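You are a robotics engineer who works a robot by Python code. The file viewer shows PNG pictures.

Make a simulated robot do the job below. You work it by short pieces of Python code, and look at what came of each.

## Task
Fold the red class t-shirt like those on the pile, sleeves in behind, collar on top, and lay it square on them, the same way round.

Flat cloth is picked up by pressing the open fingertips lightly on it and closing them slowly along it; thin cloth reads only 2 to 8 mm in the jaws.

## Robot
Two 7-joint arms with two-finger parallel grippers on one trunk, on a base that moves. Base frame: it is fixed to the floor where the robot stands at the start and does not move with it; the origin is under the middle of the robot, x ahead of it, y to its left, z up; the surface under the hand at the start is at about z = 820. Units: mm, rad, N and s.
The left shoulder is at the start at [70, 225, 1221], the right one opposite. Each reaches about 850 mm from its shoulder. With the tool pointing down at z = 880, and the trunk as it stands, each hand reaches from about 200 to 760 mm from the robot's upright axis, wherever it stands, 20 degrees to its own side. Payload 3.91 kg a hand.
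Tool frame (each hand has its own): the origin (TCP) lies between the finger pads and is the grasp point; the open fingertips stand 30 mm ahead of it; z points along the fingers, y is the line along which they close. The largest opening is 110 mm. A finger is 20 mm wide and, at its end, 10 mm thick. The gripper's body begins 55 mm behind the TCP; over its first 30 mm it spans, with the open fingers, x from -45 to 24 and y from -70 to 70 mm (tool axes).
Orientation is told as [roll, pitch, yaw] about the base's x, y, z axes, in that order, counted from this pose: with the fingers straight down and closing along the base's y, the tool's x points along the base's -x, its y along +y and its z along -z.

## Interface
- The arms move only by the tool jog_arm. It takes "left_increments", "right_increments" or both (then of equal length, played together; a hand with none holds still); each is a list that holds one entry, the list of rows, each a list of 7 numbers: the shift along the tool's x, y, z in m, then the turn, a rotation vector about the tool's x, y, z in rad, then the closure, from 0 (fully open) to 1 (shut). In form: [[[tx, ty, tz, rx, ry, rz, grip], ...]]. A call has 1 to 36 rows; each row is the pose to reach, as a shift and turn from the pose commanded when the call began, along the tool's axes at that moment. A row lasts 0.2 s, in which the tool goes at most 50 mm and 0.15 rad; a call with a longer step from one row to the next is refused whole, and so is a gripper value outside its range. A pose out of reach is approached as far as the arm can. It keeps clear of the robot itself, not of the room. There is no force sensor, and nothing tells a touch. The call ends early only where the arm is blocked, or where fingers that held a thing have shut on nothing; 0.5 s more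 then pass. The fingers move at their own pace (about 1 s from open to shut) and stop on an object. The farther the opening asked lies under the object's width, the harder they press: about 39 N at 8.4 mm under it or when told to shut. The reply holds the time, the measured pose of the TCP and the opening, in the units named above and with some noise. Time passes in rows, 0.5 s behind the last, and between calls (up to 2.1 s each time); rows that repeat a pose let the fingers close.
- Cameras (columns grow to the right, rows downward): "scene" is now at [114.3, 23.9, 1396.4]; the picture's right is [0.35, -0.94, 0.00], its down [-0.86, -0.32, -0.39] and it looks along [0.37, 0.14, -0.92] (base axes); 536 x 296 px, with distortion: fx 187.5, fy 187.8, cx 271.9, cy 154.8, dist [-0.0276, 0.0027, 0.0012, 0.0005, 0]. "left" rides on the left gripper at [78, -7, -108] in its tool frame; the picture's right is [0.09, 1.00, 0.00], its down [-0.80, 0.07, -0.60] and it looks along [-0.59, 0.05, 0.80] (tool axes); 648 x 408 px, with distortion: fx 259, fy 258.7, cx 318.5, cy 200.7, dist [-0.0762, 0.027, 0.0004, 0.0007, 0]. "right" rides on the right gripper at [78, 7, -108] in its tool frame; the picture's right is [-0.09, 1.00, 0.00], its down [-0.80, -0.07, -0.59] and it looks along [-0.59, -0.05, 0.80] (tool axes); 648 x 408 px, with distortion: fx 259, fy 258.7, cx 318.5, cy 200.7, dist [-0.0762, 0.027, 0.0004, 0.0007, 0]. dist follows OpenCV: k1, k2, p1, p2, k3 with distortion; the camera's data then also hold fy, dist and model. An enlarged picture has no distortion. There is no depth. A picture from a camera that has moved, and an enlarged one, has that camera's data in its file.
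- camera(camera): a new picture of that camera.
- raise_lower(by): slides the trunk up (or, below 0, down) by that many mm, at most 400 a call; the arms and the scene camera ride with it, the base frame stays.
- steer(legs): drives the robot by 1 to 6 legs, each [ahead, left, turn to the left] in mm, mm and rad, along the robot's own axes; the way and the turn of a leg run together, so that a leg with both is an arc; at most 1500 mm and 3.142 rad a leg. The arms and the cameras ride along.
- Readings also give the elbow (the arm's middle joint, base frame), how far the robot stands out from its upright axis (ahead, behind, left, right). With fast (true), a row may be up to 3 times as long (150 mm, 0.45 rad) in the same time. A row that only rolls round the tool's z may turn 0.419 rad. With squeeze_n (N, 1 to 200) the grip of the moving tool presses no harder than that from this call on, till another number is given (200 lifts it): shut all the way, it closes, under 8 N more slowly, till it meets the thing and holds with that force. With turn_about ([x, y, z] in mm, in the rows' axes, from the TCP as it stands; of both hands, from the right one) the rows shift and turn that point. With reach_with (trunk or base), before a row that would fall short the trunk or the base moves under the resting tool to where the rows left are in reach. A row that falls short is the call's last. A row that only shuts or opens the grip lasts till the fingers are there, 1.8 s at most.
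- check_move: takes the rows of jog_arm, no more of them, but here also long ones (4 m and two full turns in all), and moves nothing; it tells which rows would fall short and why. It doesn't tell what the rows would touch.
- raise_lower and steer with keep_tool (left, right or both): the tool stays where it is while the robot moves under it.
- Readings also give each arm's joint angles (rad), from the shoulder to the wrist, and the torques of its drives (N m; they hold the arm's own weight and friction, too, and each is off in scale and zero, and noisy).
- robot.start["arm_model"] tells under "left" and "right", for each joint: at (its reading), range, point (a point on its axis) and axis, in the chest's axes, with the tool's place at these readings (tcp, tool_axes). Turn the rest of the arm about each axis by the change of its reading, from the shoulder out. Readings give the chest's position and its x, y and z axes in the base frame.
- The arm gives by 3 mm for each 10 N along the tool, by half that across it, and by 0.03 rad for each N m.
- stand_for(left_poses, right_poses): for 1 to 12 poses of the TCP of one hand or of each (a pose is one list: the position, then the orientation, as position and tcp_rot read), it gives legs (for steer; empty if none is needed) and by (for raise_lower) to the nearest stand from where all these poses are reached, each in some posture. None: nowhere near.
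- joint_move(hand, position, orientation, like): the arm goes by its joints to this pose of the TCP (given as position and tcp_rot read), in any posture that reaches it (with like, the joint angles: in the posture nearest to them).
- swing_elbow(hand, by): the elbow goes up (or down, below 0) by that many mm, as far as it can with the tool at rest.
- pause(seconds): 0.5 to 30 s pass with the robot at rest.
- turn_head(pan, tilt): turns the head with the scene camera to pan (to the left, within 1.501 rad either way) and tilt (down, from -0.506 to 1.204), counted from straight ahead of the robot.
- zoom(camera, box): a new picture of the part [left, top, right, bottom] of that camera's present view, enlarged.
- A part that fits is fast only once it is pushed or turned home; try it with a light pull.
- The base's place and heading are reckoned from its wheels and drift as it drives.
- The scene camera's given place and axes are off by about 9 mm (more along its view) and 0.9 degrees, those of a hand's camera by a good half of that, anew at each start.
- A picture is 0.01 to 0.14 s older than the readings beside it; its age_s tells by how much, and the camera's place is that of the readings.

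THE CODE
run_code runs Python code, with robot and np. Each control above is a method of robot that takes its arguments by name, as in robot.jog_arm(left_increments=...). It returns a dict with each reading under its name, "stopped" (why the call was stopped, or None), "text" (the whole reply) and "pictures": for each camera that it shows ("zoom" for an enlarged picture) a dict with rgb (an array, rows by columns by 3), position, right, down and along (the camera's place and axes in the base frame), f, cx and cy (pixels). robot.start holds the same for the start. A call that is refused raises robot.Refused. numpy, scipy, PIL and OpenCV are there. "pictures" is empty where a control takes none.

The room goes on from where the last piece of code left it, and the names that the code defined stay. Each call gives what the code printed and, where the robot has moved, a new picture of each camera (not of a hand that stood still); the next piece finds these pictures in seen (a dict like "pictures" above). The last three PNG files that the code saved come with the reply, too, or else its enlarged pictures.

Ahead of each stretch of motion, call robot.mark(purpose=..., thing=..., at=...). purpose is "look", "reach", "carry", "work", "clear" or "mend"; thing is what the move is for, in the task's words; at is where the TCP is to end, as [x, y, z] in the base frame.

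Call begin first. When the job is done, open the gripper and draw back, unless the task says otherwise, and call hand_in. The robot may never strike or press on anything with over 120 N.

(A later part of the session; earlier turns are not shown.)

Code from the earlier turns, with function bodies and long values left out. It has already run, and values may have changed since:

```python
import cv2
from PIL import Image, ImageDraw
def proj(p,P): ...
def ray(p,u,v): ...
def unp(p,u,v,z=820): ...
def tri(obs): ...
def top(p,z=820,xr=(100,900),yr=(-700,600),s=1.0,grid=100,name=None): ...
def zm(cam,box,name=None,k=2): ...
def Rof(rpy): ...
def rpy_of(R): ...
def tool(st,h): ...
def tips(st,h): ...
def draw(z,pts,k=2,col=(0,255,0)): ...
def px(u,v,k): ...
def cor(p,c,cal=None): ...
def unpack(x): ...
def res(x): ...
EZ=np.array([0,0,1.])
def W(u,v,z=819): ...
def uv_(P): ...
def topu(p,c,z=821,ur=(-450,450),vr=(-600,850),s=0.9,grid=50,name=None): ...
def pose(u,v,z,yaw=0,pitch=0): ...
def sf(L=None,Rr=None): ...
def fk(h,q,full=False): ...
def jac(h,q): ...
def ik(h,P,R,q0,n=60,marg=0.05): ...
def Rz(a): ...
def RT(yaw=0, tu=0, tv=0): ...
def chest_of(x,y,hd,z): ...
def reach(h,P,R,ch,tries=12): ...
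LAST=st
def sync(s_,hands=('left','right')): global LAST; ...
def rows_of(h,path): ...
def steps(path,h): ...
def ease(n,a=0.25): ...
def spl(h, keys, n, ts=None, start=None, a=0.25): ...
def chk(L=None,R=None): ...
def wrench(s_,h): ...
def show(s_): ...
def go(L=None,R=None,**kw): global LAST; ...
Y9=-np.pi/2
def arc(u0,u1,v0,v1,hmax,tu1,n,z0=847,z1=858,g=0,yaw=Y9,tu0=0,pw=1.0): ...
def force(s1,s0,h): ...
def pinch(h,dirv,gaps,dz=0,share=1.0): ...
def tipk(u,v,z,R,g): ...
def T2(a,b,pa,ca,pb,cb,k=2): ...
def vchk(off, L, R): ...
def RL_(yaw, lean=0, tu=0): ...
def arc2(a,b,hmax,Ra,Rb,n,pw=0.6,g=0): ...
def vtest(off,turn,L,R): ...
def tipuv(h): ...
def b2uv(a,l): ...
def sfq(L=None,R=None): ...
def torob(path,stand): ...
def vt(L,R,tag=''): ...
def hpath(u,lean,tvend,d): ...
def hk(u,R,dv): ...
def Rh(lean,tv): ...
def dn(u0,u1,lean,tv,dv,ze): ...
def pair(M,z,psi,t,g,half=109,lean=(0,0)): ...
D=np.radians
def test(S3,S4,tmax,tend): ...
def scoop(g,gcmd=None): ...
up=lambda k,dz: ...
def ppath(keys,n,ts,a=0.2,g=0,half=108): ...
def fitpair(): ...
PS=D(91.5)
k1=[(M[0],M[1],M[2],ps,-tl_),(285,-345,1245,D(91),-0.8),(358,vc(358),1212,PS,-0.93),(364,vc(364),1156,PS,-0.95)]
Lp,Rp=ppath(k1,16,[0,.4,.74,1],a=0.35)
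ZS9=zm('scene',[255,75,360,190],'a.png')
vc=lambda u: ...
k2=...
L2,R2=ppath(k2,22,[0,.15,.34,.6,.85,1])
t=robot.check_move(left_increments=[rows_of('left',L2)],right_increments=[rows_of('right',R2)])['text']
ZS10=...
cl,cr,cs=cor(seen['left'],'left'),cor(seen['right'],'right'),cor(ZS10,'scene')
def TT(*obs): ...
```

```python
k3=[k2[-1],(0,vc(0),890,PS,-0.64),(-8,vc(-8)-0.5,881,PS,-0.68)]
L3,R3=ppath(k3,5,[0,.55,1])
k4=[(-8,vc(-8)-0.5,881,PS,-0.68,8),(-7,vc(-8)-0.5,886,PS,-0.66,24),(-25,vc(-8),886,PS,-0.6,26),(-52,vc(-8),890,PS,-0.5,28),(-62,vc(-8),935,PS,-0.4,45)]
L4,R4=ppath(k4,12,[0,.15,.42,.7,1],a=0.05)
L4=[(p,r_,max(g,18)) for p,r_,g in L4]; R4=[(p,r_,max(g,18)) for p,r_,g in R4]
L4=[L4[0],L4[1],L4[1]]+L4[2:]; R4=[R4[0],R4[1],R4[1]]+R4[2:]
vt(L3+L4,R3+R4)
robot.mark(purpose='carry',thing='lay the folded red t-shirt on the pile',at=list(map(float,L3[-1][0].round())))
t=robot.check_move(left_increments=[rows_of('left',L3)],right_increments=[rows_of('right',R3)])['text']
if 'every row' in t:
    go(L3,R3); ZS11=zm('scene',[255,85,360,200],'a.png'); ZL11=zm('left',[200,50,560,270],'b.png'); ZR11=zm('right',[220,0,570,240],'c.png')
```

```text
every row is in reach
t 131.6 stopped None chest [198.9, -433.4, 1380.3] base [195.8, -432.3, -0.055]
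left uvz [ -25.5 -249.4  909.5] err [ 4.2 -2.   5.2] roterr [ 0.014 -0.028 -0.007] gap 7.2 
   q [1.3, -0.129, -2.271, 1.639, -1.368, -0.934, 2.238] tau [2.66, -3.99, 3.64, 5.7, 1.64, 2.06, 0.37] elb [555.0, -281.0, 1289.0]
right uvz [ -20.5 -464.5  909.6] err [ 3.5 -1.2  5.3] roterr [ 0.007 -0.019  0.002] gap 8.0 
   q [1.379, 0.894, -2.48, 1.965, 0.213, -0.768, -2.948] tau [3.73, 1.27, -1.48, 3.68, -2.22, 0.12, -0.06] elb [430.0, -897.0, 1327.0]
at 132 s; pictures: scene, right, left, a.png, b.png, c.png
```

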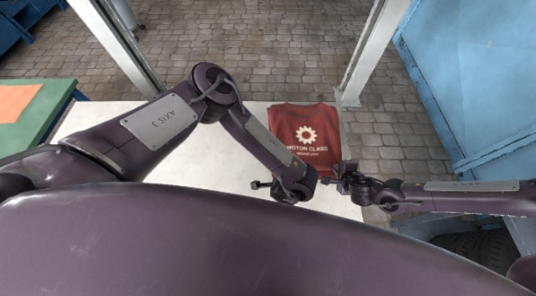

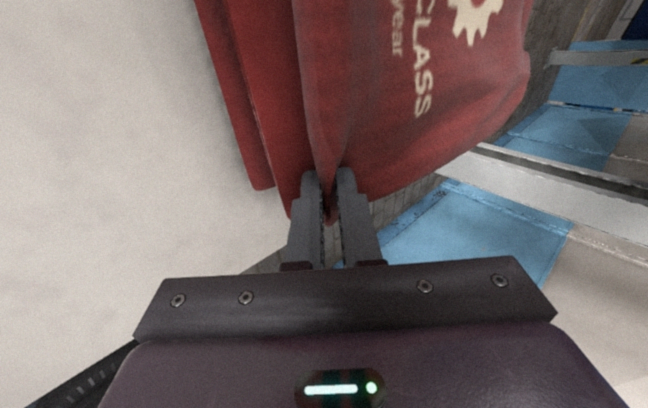

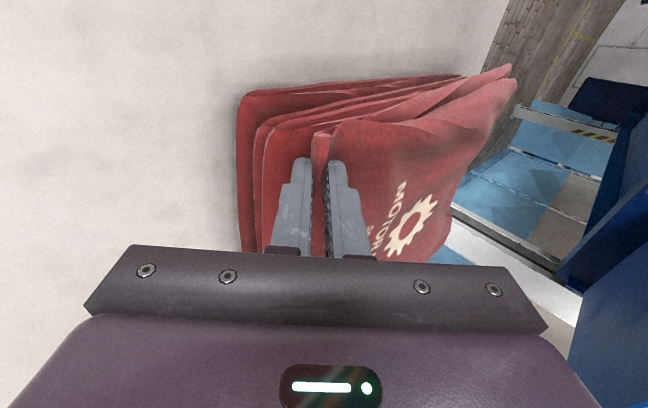

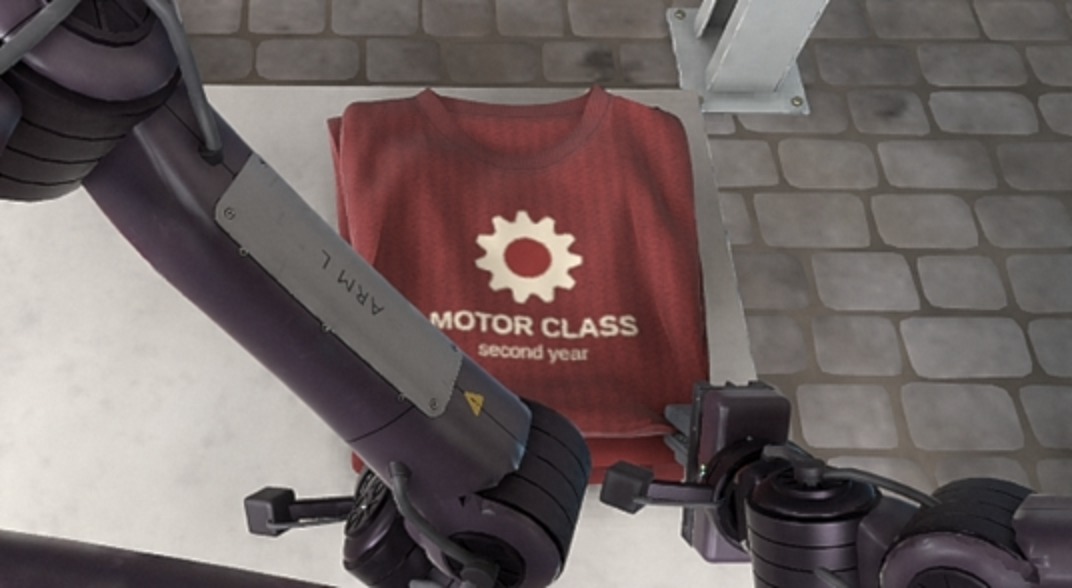

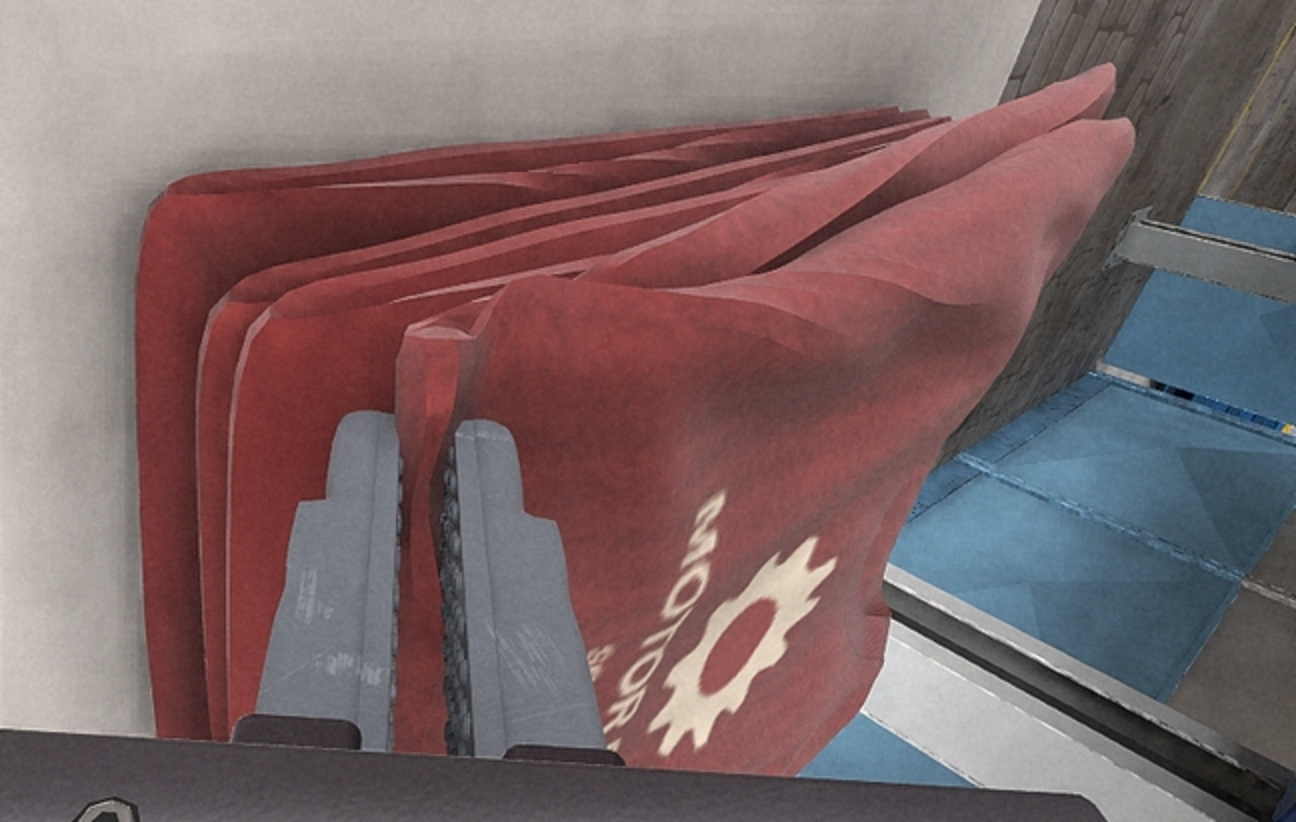

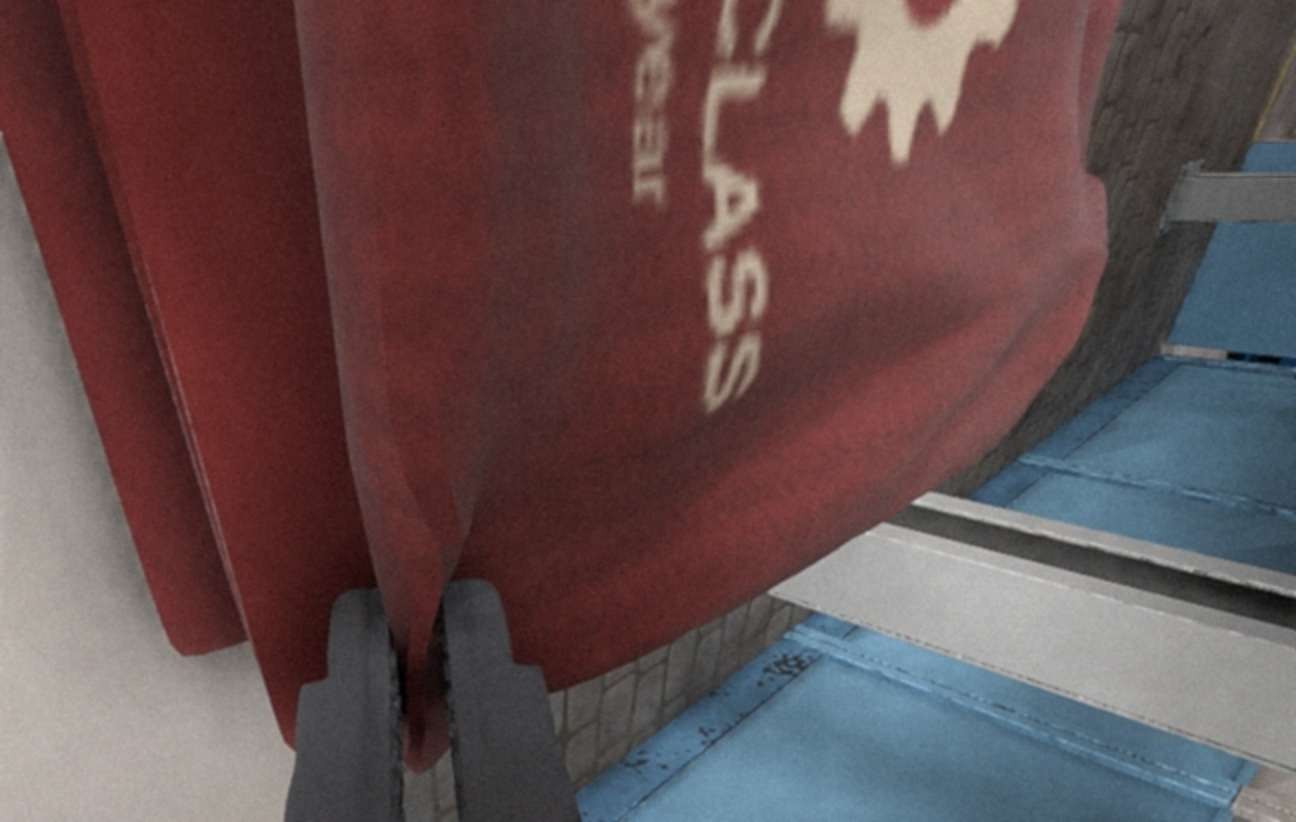

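```python
v0=vc(-8)-0.5
ks=[(-7,v0,889,PS,-0.67,0),(-6,v0,894,PS,-0.66,22),(-6,v0,894,PS,-0.66,22),(-9,v0,894,PS,-0.65,22),(-18,v0,894,PS,-0.62,22),(-30,v0,895,PS,-0.58,22),(-43,v0,897,PS,-0.54,22),(-55,v0,902,PS,-0.5,24),(-64,v0,914,PS,-0.46,30),(-69,v0,930,PS,-0.42,36),(-70,v0,942,PS,-0.4,40)]
sq=[pair(k[:2],k[2],k[3],k[4],k[5],108) for k in ks]; L4=[s[0] for s in sq]; R4=[s[1] for s in sq]
t=robot.check_move(left_increments=[rows_of('left',L4)],right_increments=[rows_of('right',R4)])['text']; print(t,steps(L4,'left'))
robot.mark(purpose='clear',thing='folded red t-shirt on the pile',at=list(map(float,L4[-1][0].round())))
if 'every row' in t:
    go(L4,R4); ZS12=zm('scene',[255,85,360,200],'a.png'); ZL12=zm('left',[220,30,560,270],'b.png'); ZR12=zm('right',[240,0,570,240],'c.png')
```

```text
every row is in reach (np.float64(17.0), 0.04)
t 135.6 stopped None chest [198.8, -434.8, 1380.1] base [195.6, -432.3, -0.055]
left uvz [ -85.2 -249.7  969.7] err [-0.7 -2.5  0.1] roterr [ 0.003 -0.001 -0.001] gap 40.3 
   q [1.555, -0.08, -2.157, 1.96, -1.295, -0.545, 2.297] tau [11.2, -0.51, 5.52, 2.47, -0.54, -0.46, 0.13] elb [572.0, -269.0, 1365.0]
right uvz [ -79.6 -465.5  969.4] err [-0.7 -2.4 -0.2] roterr [ 0.006 -0.002  0.001] gap 40.3 
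   q [1.485, 1.117, -2.196, 2.231, -0.627, -0.695, -2.564] tau [9.57, 0.36, 7.04, 3.32, 0.98, -0.24, -0.04] elb [381.0, -931.0, 1356.0]
at 136 s; pictures: scene, right, left, a.png, b.png, c.png
```

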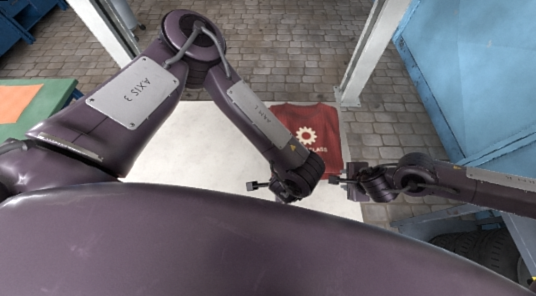

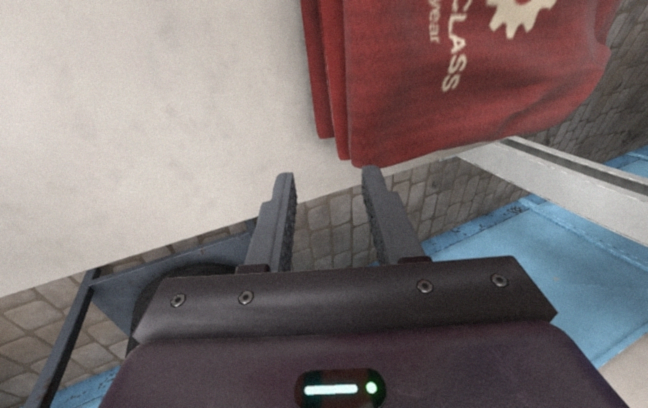

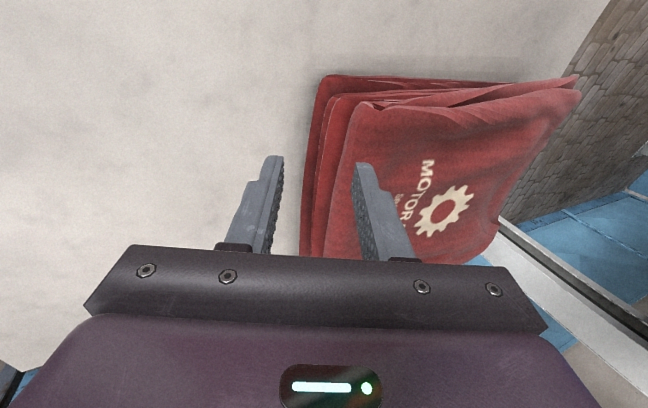

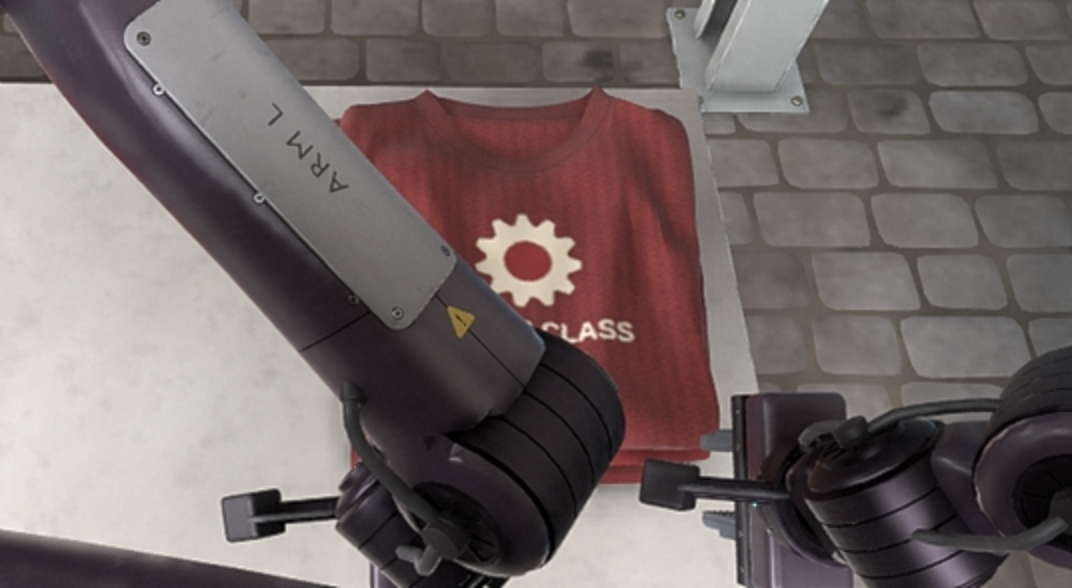

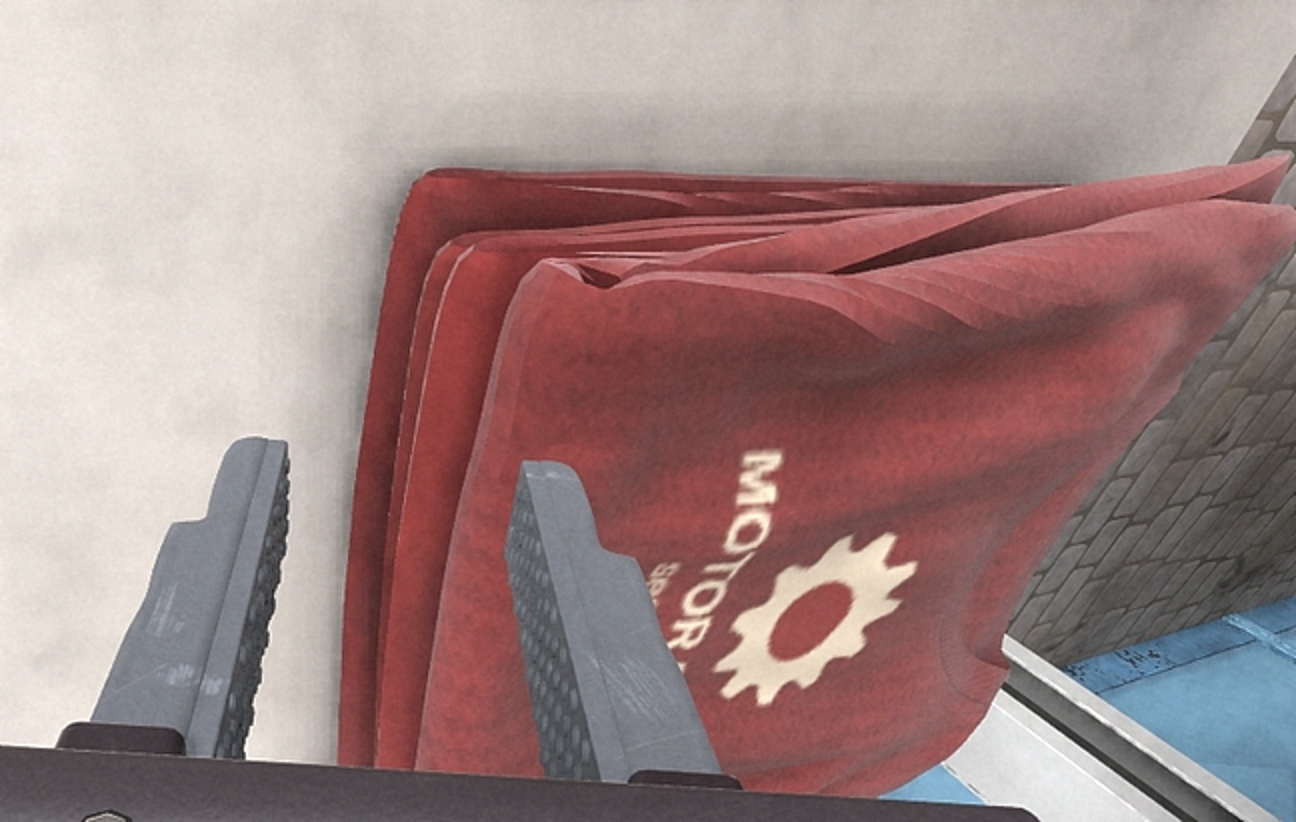

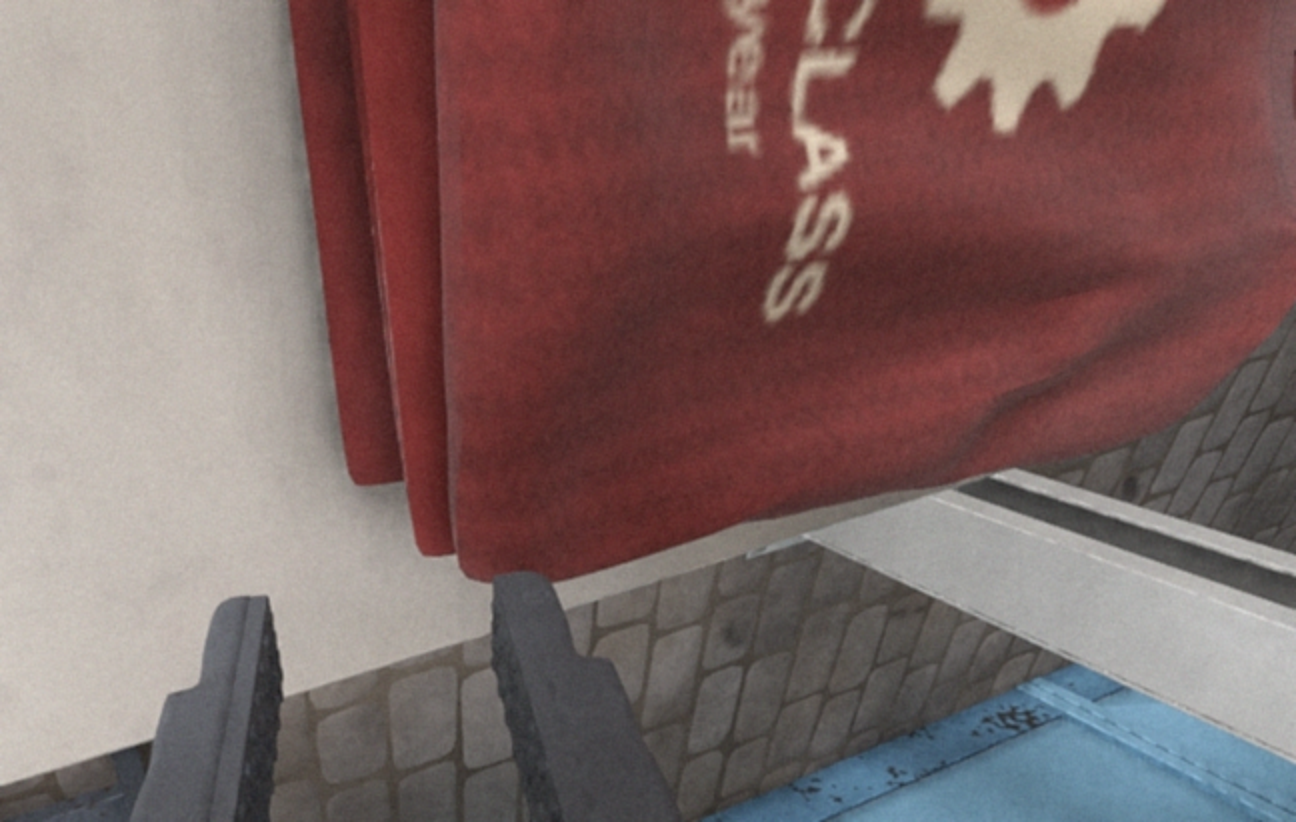

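```python
Lp=spl('left',[tipk(-40,-160,985,RT(Y9,tu=0.25),80),tipk(40,-60,1000,RT(Y9,tu=0.1),110)],11)
Rp=spl('right',[tipk(-95,-500,1020,RT(Y9,tu=0.15),110)],11)
t=robot.check_move(left_increments=[rows_of('left',Lp)],right_increments=[rows_of('right',Rp)])['text']; print(t,steps(Lp,'left'),steps(Rp,'right'))
robot.mark(purpose='clear',thing='folded red t-shirt on the pile',at=list(map(float,Lp[-1][0].round())))
if 'every row' in t:
    go(Lp,Rp); ZS13=zm('scene',[258,92,358,188],'a.png'); ZL13=zm('left',[230,120,620,300],'b.png')
    topu(ZS13,'scene',z=890,ur=(-100,400),vr=(-600,-150),s=2,name='c.png')
```

```text
every row is in reach (np.float64(27.6), 0.04) (np.float64(10.4), 0.029)
t 138.3 stopped None chest [198.9, -433.0, 1379.6] base [195.6, -432.3, -0.055]
left uvz [  36.7  -61.5 1030.5] err [-0.3 -1.5  0.6] roterr [-0.002 -0.001  0.003] gap 108.3 
   q [1.791, 0.873, -2.145, 2.068, -1.121, -0.164, 1.325] tau [12.6, -1.65, 6.3, 1.88, -0.06, -0.39, 0.16] elb [492.0, -4.0, 1414.0]
right uvz [-100.  -501.6 1049.1] err [-0.6 -1.6 -0.6] roterr [ 0.004 -0.005 -0.002] gap 107.9 
   q [1.744, 1.211, -2.046, 2.307, -1.187, -0.283, -2.288] tau [9.27, -1.7, 7.78, 0.58, 0.35, -0.23, -0.04] elb [358.0, -942.0, 1392.0]
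at 138 s; pictures: scene, right, left, a.png, b.png, c.png
```

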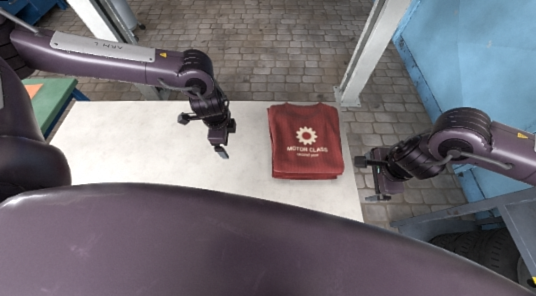

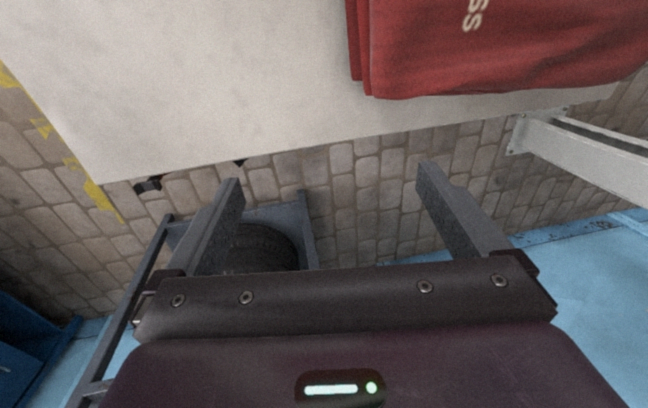

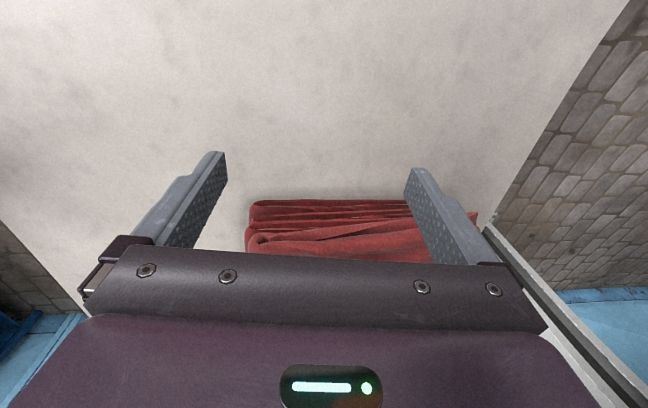

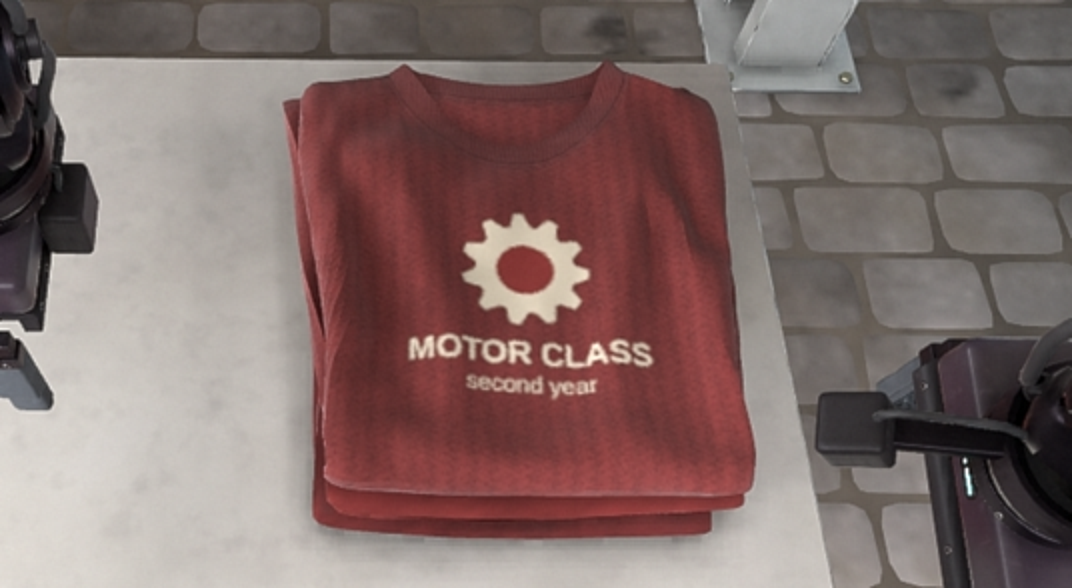

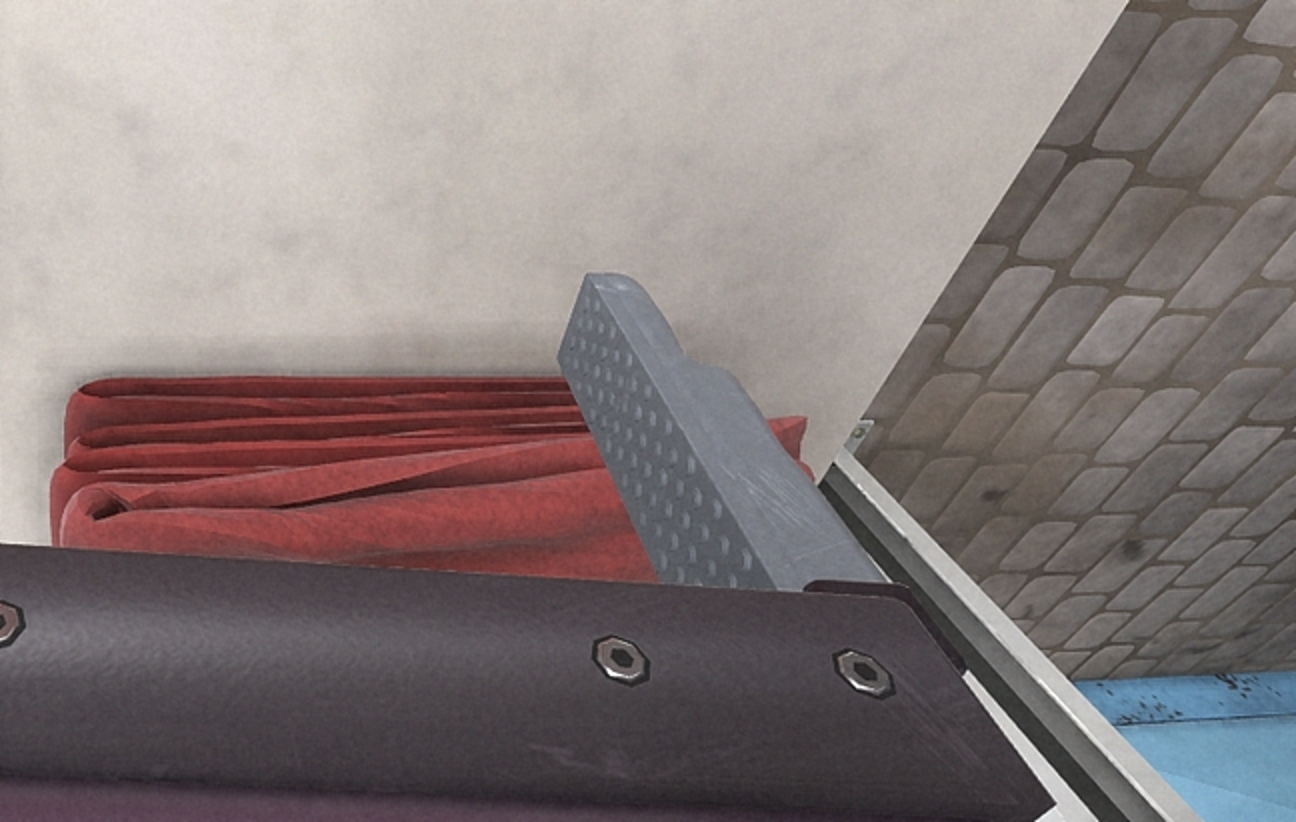

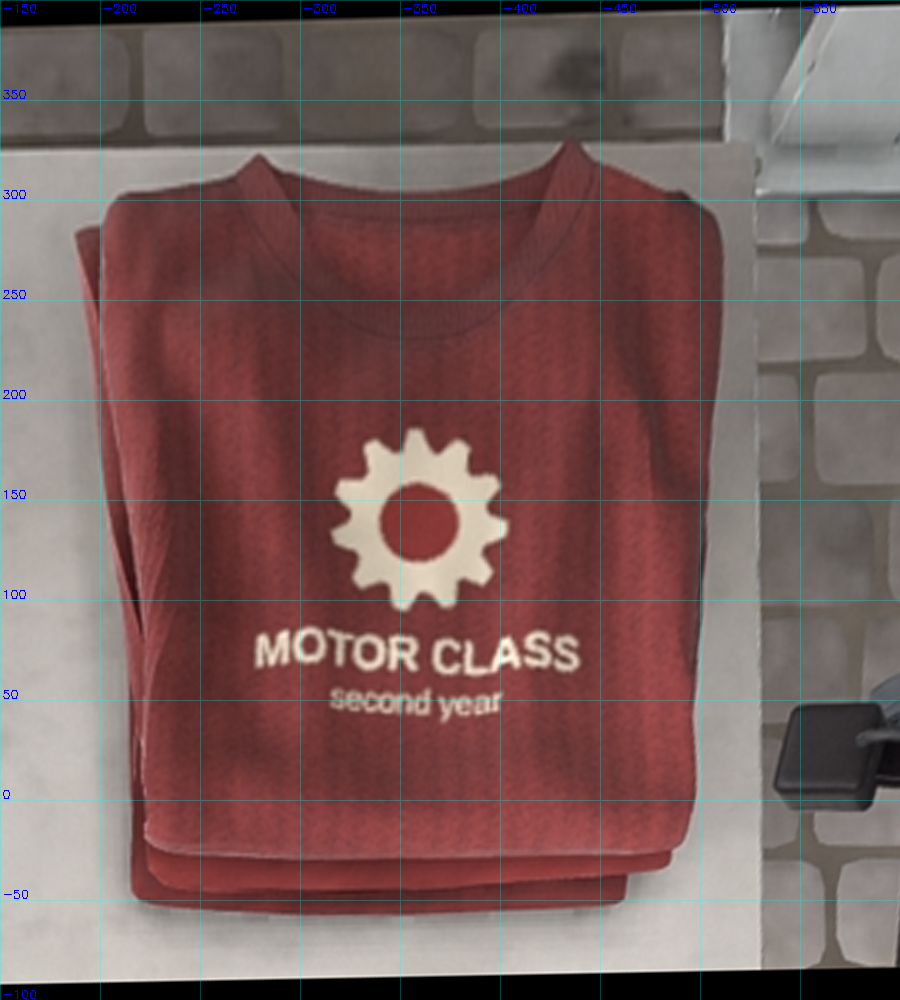

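```python
a=topu(ZS9,'scene',z=863,ur=(-100,400),vr=(-600,-150),s=2,grid=0)
b=topu(ZS13,'scene',z=889,ur=(-100,400),vr=(-600,-150),s=2)
m=((a[...,0].astype(int)-a[...,1])>35).astype('u1'); m[:150]=0
cn,_=cv2.findContours(m,cv2.RETR_EXTERNAL,cv2.CHAIN_APPROX_NONE); b=b.copy(); cv2.drawContours(b,[max(cn,key=len)],-1,(0,255,0),1); Image.fromarray(b).save('a.png')
ZR13=zm('right',[400,0,648,130],'b.png')
topu(seen['right'],'right',z=889,ur=(-100,400),vr=(-600,-150),s=2,name='c.png')
for u in (0,100,200,250,280):
    r_=int((400-u)*2); cols=np.where(m[r_])[0]; print(u,-150-cols.min()/2,-150-cols.max()/2)
```

```text
0 -217.0 -496.5
100 -214.5 -491.5
200 -211.0 -492.5
250 -209.0 -491.5
280 -209.5 -489.5
at 138 s; pictures: a.png, b.png, c.png
```

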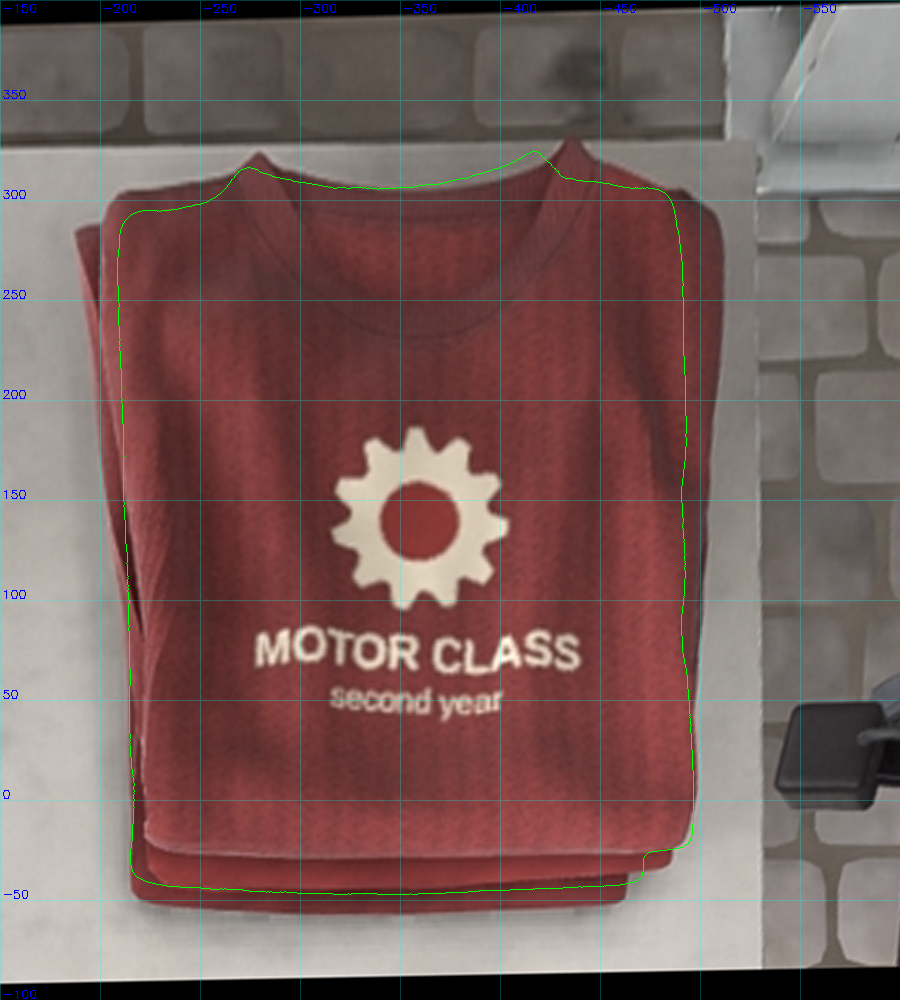

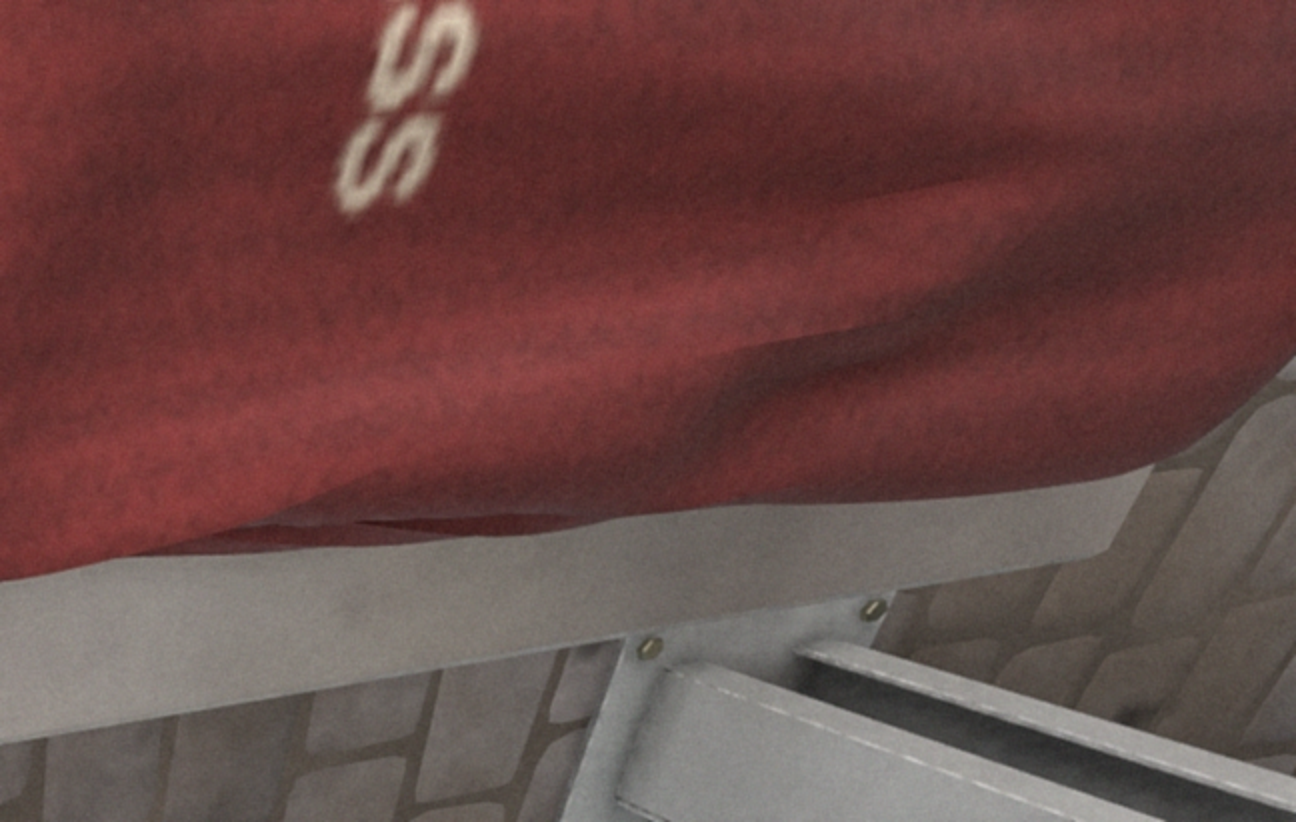

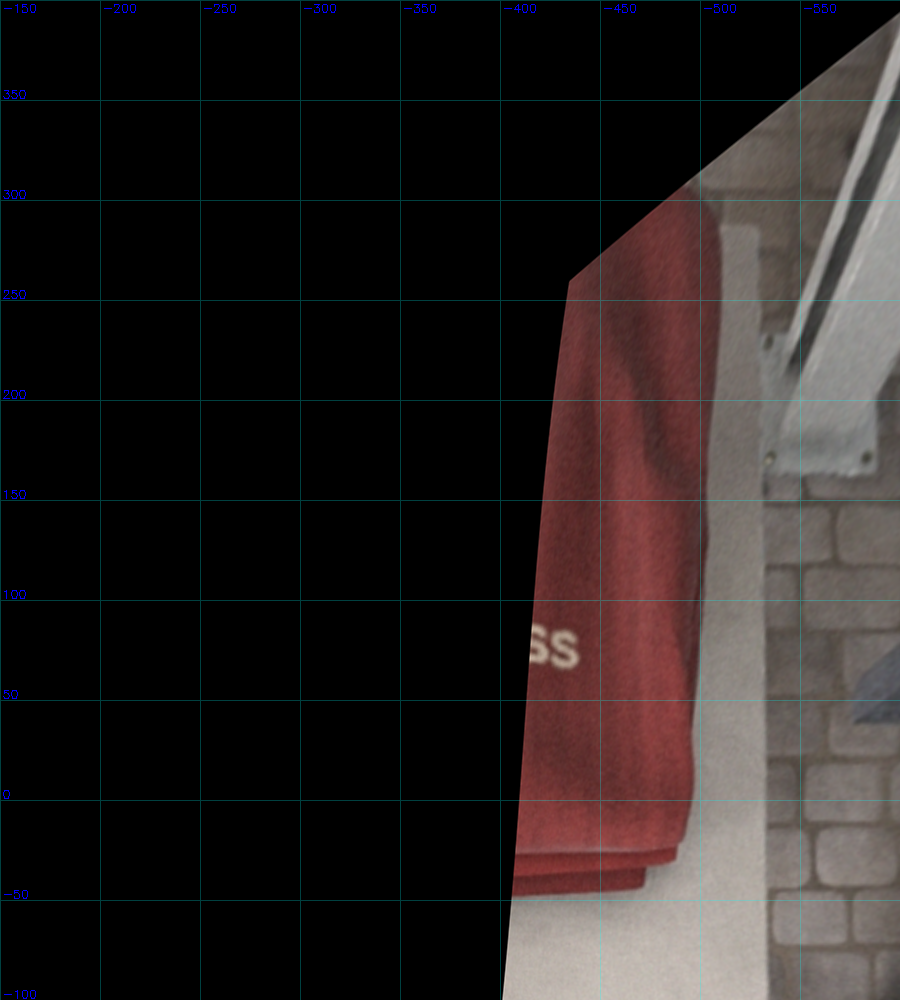

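```python
robot.mark(purpose='work',thing='square the sides of the red t-shirt on the pile',at=list(map(float,W(250,-196,900).round())))
sync(LAST); Rn=RT(Y9+D(1.5),tu=0.5)
def nudge():
    Lp=spl('left',[tipk(215,-135,925,RT(Y9,tu=0.42),20),tipk(266,-162,876,Rn,6)],14)+[tipk(266,v,874,Rn,6) for v in(-169,-177,-185,-192,-197)]
    Rp=spl('right',[tipk(190,-560,935,RT(Y9,tu=0.42),20),tipk(262,-536,879,Rn,6)],14)+[tipk(262,v,877,Rn,6) for v in(-529,-521,-513,-506,-501)]
    return Lp,Rp
Lp,Rp=nudge(); x,y,hd=LAST['robot x, y, heading']; bu=b2uv(0,0)
for dz in (0,-60,-100):
    f=lambda p:[(P-dz*EZ,Rm,g) for P,Rm,g in p]
    vt(f(Lp),f(Rp),str(dz))
```

```text
0 every row is in reach
-60 every row is in reach
-100 every row is in reach
at 138 s; pictures: scene
```

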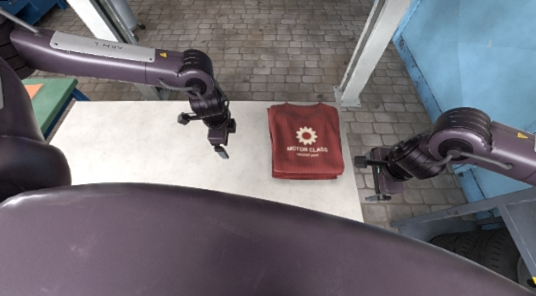

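```python
print(steps(Lp,'left'),steps(Rp,'right'))
go(Lp[:14],Rp[:14]); ZS14=zm('scene',[245,80,375,170],'a.png'); ZL14=zm('left',[200,100,440,260],'b.png'); ZR14=zm('right',[200,60,440,240],'c.png')
```

```text
(np.float64(25.1), 0.04) (np.float64(36.7), 0.032)
t 142.5 stopped None chest [201.8, -433.1, 1379.6] base [195.6, -432.3, -0.055]
left uvz [ 251.4 -162.5  901.5] err [-0.2 -0.5 -0.8] roterr [ 0.005  0.004 -0.006] gap 5.3 
   q [1.391, 0.281, -2.182, 1.082, -0.663, -0.312, 1.084] tau [18.44, 0.1, 5.33, -0.44, 0.46, -0.61, 0.16] elb [566.0, -160.0, 1316.0]
right uvz [ 247.  -535.6  903.5] err [-0.7  0.4 -1.8] roterr [-0.     0.006  0.002] gap 6.8 
   q [1.286, 0.347, -2.033, 0.742, -0.515, 0.021, -2.782] tau [20.19, 0.19, 6.21, -2.89, 1.39, -0.24, -0.05] elb [520.0, -761.0, 1290.0]
at 143 s; pictures: scene, right, left, a.png, b.png, c.png
```

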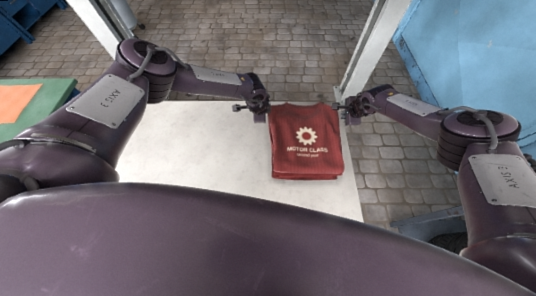

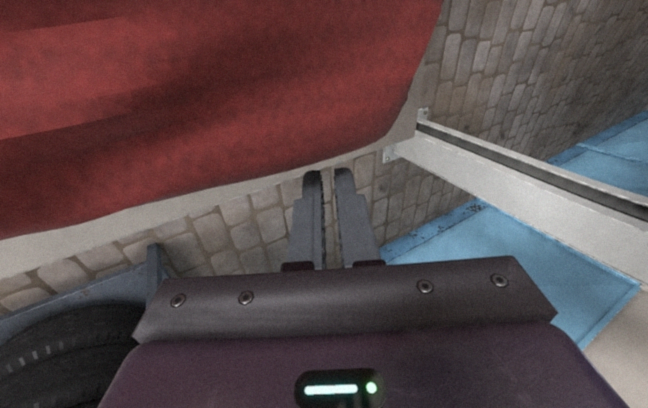

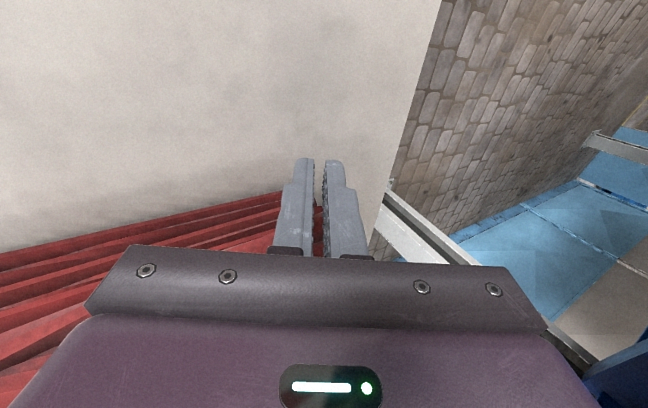

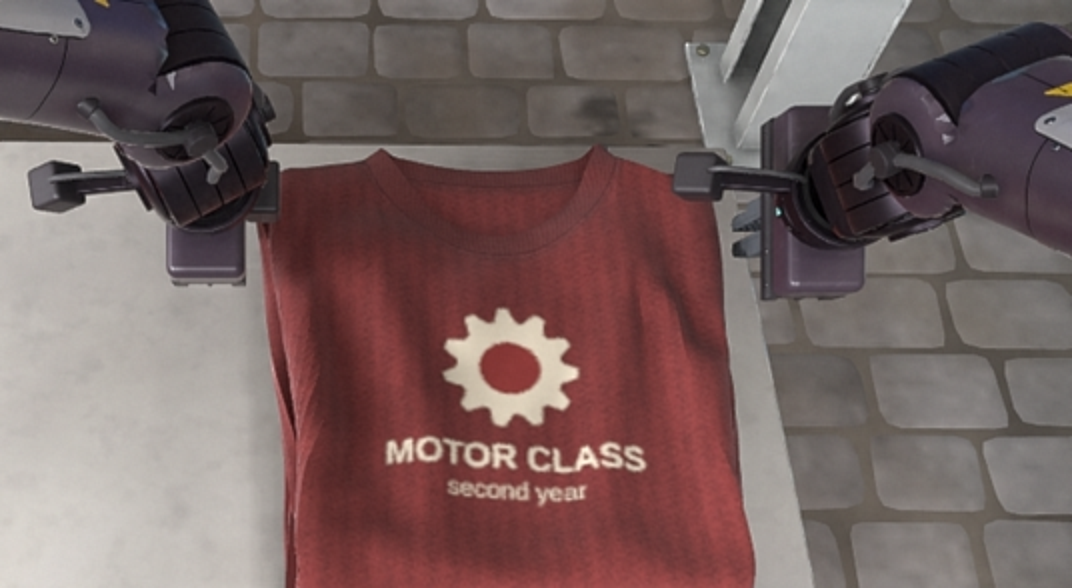

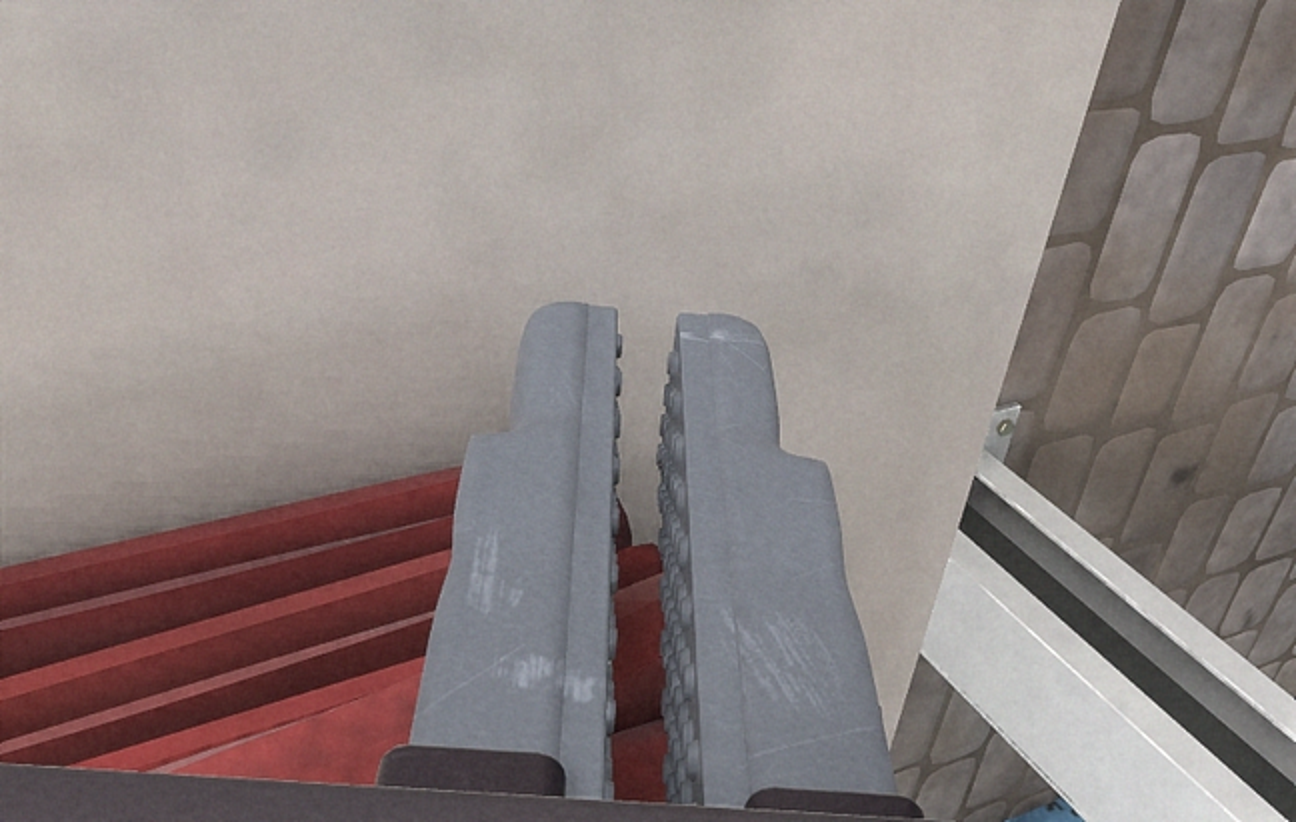

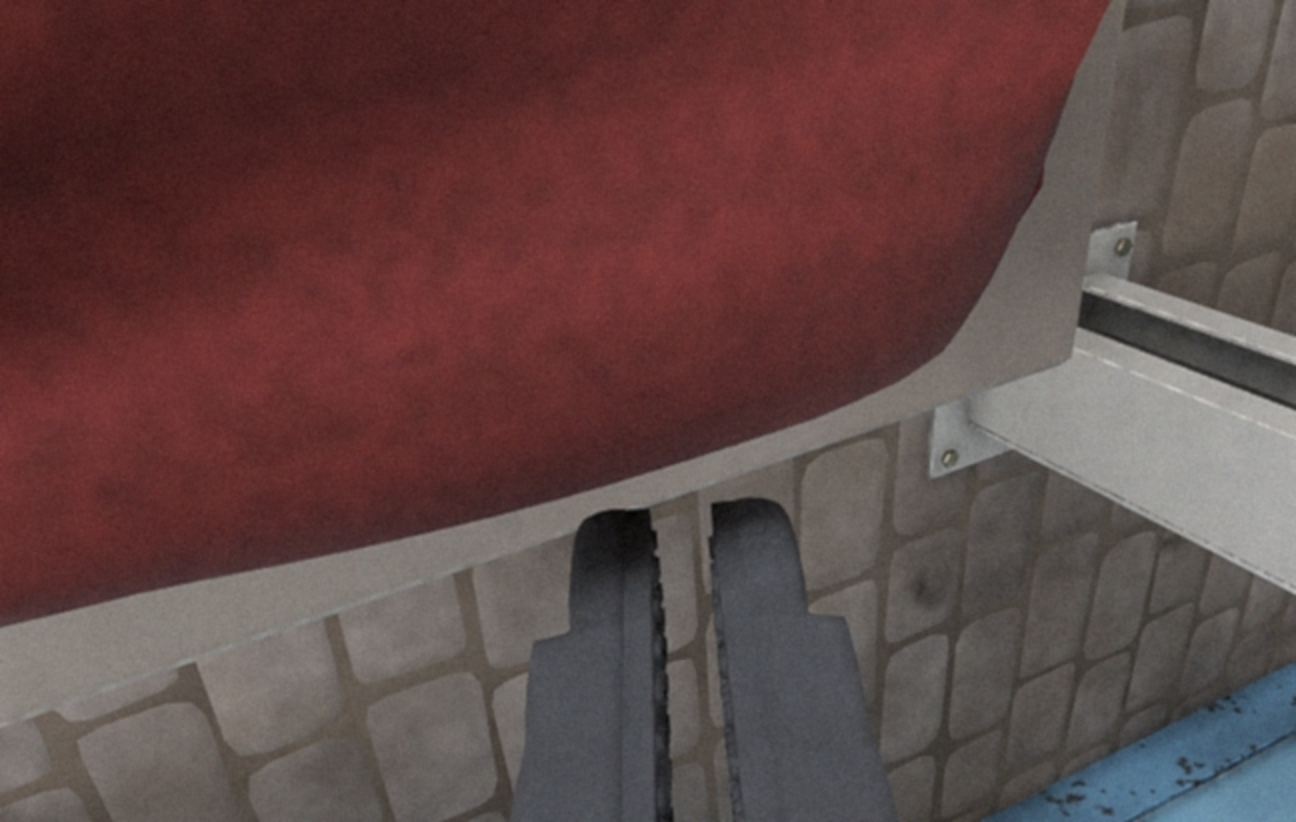

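```python
Lq=[tipk(266,v,875,Rn,6) for v in(-169,-177,-185,-192,-197)]; Rq=[tipk(262,v,879,Rn,6) for v in(-529,-521,-513,-506,-501)]
robot.mark(purpose='work',thing='square the sides of the red t-shirt on the pile',at=list(map(float,Lq[-1][0].round())))
go(Lq,Rq); ZS15=zm('scene',[245,80,375,190],'a.png'); ZR15=zm('right',[200,60,440,240],'c.png')
```

```text
t 144.2 stopped None chest [201.7, -433.3, 1379.6] base [195.6, -432.3, -0.055]
left uvz [ 251.5 -197.   900.1] err [-0.1 -0.  -1.2] roterr [ 0.007  0.004 -0.006] gap 5.3 
   q [1.358, 0.183, -2.147, 0.983, -0.707, -0.307, 1.091] tau [19.14, -1.82, 5.91, 0.45, 1.03, -0.41, 0.18] elb [568.0, -190.0, 1306.0]
right uvz [ 246.7 -501.9  904.1] err [-1.  -0.9 -1.2] roterr [-0.005  0.007 -0.002] gap 6.1 
   q [1.292, 0.312, -2.025, 0.785, -0.541, -0.04, -2.738] tau [19.17, -1.84, 7.1, -1.18, 1.75, 0.16, -0.05] elb [524.0, -752.0, 1291.0]
at 144 s; pictures: scene, right, left, a.png, c.png
```

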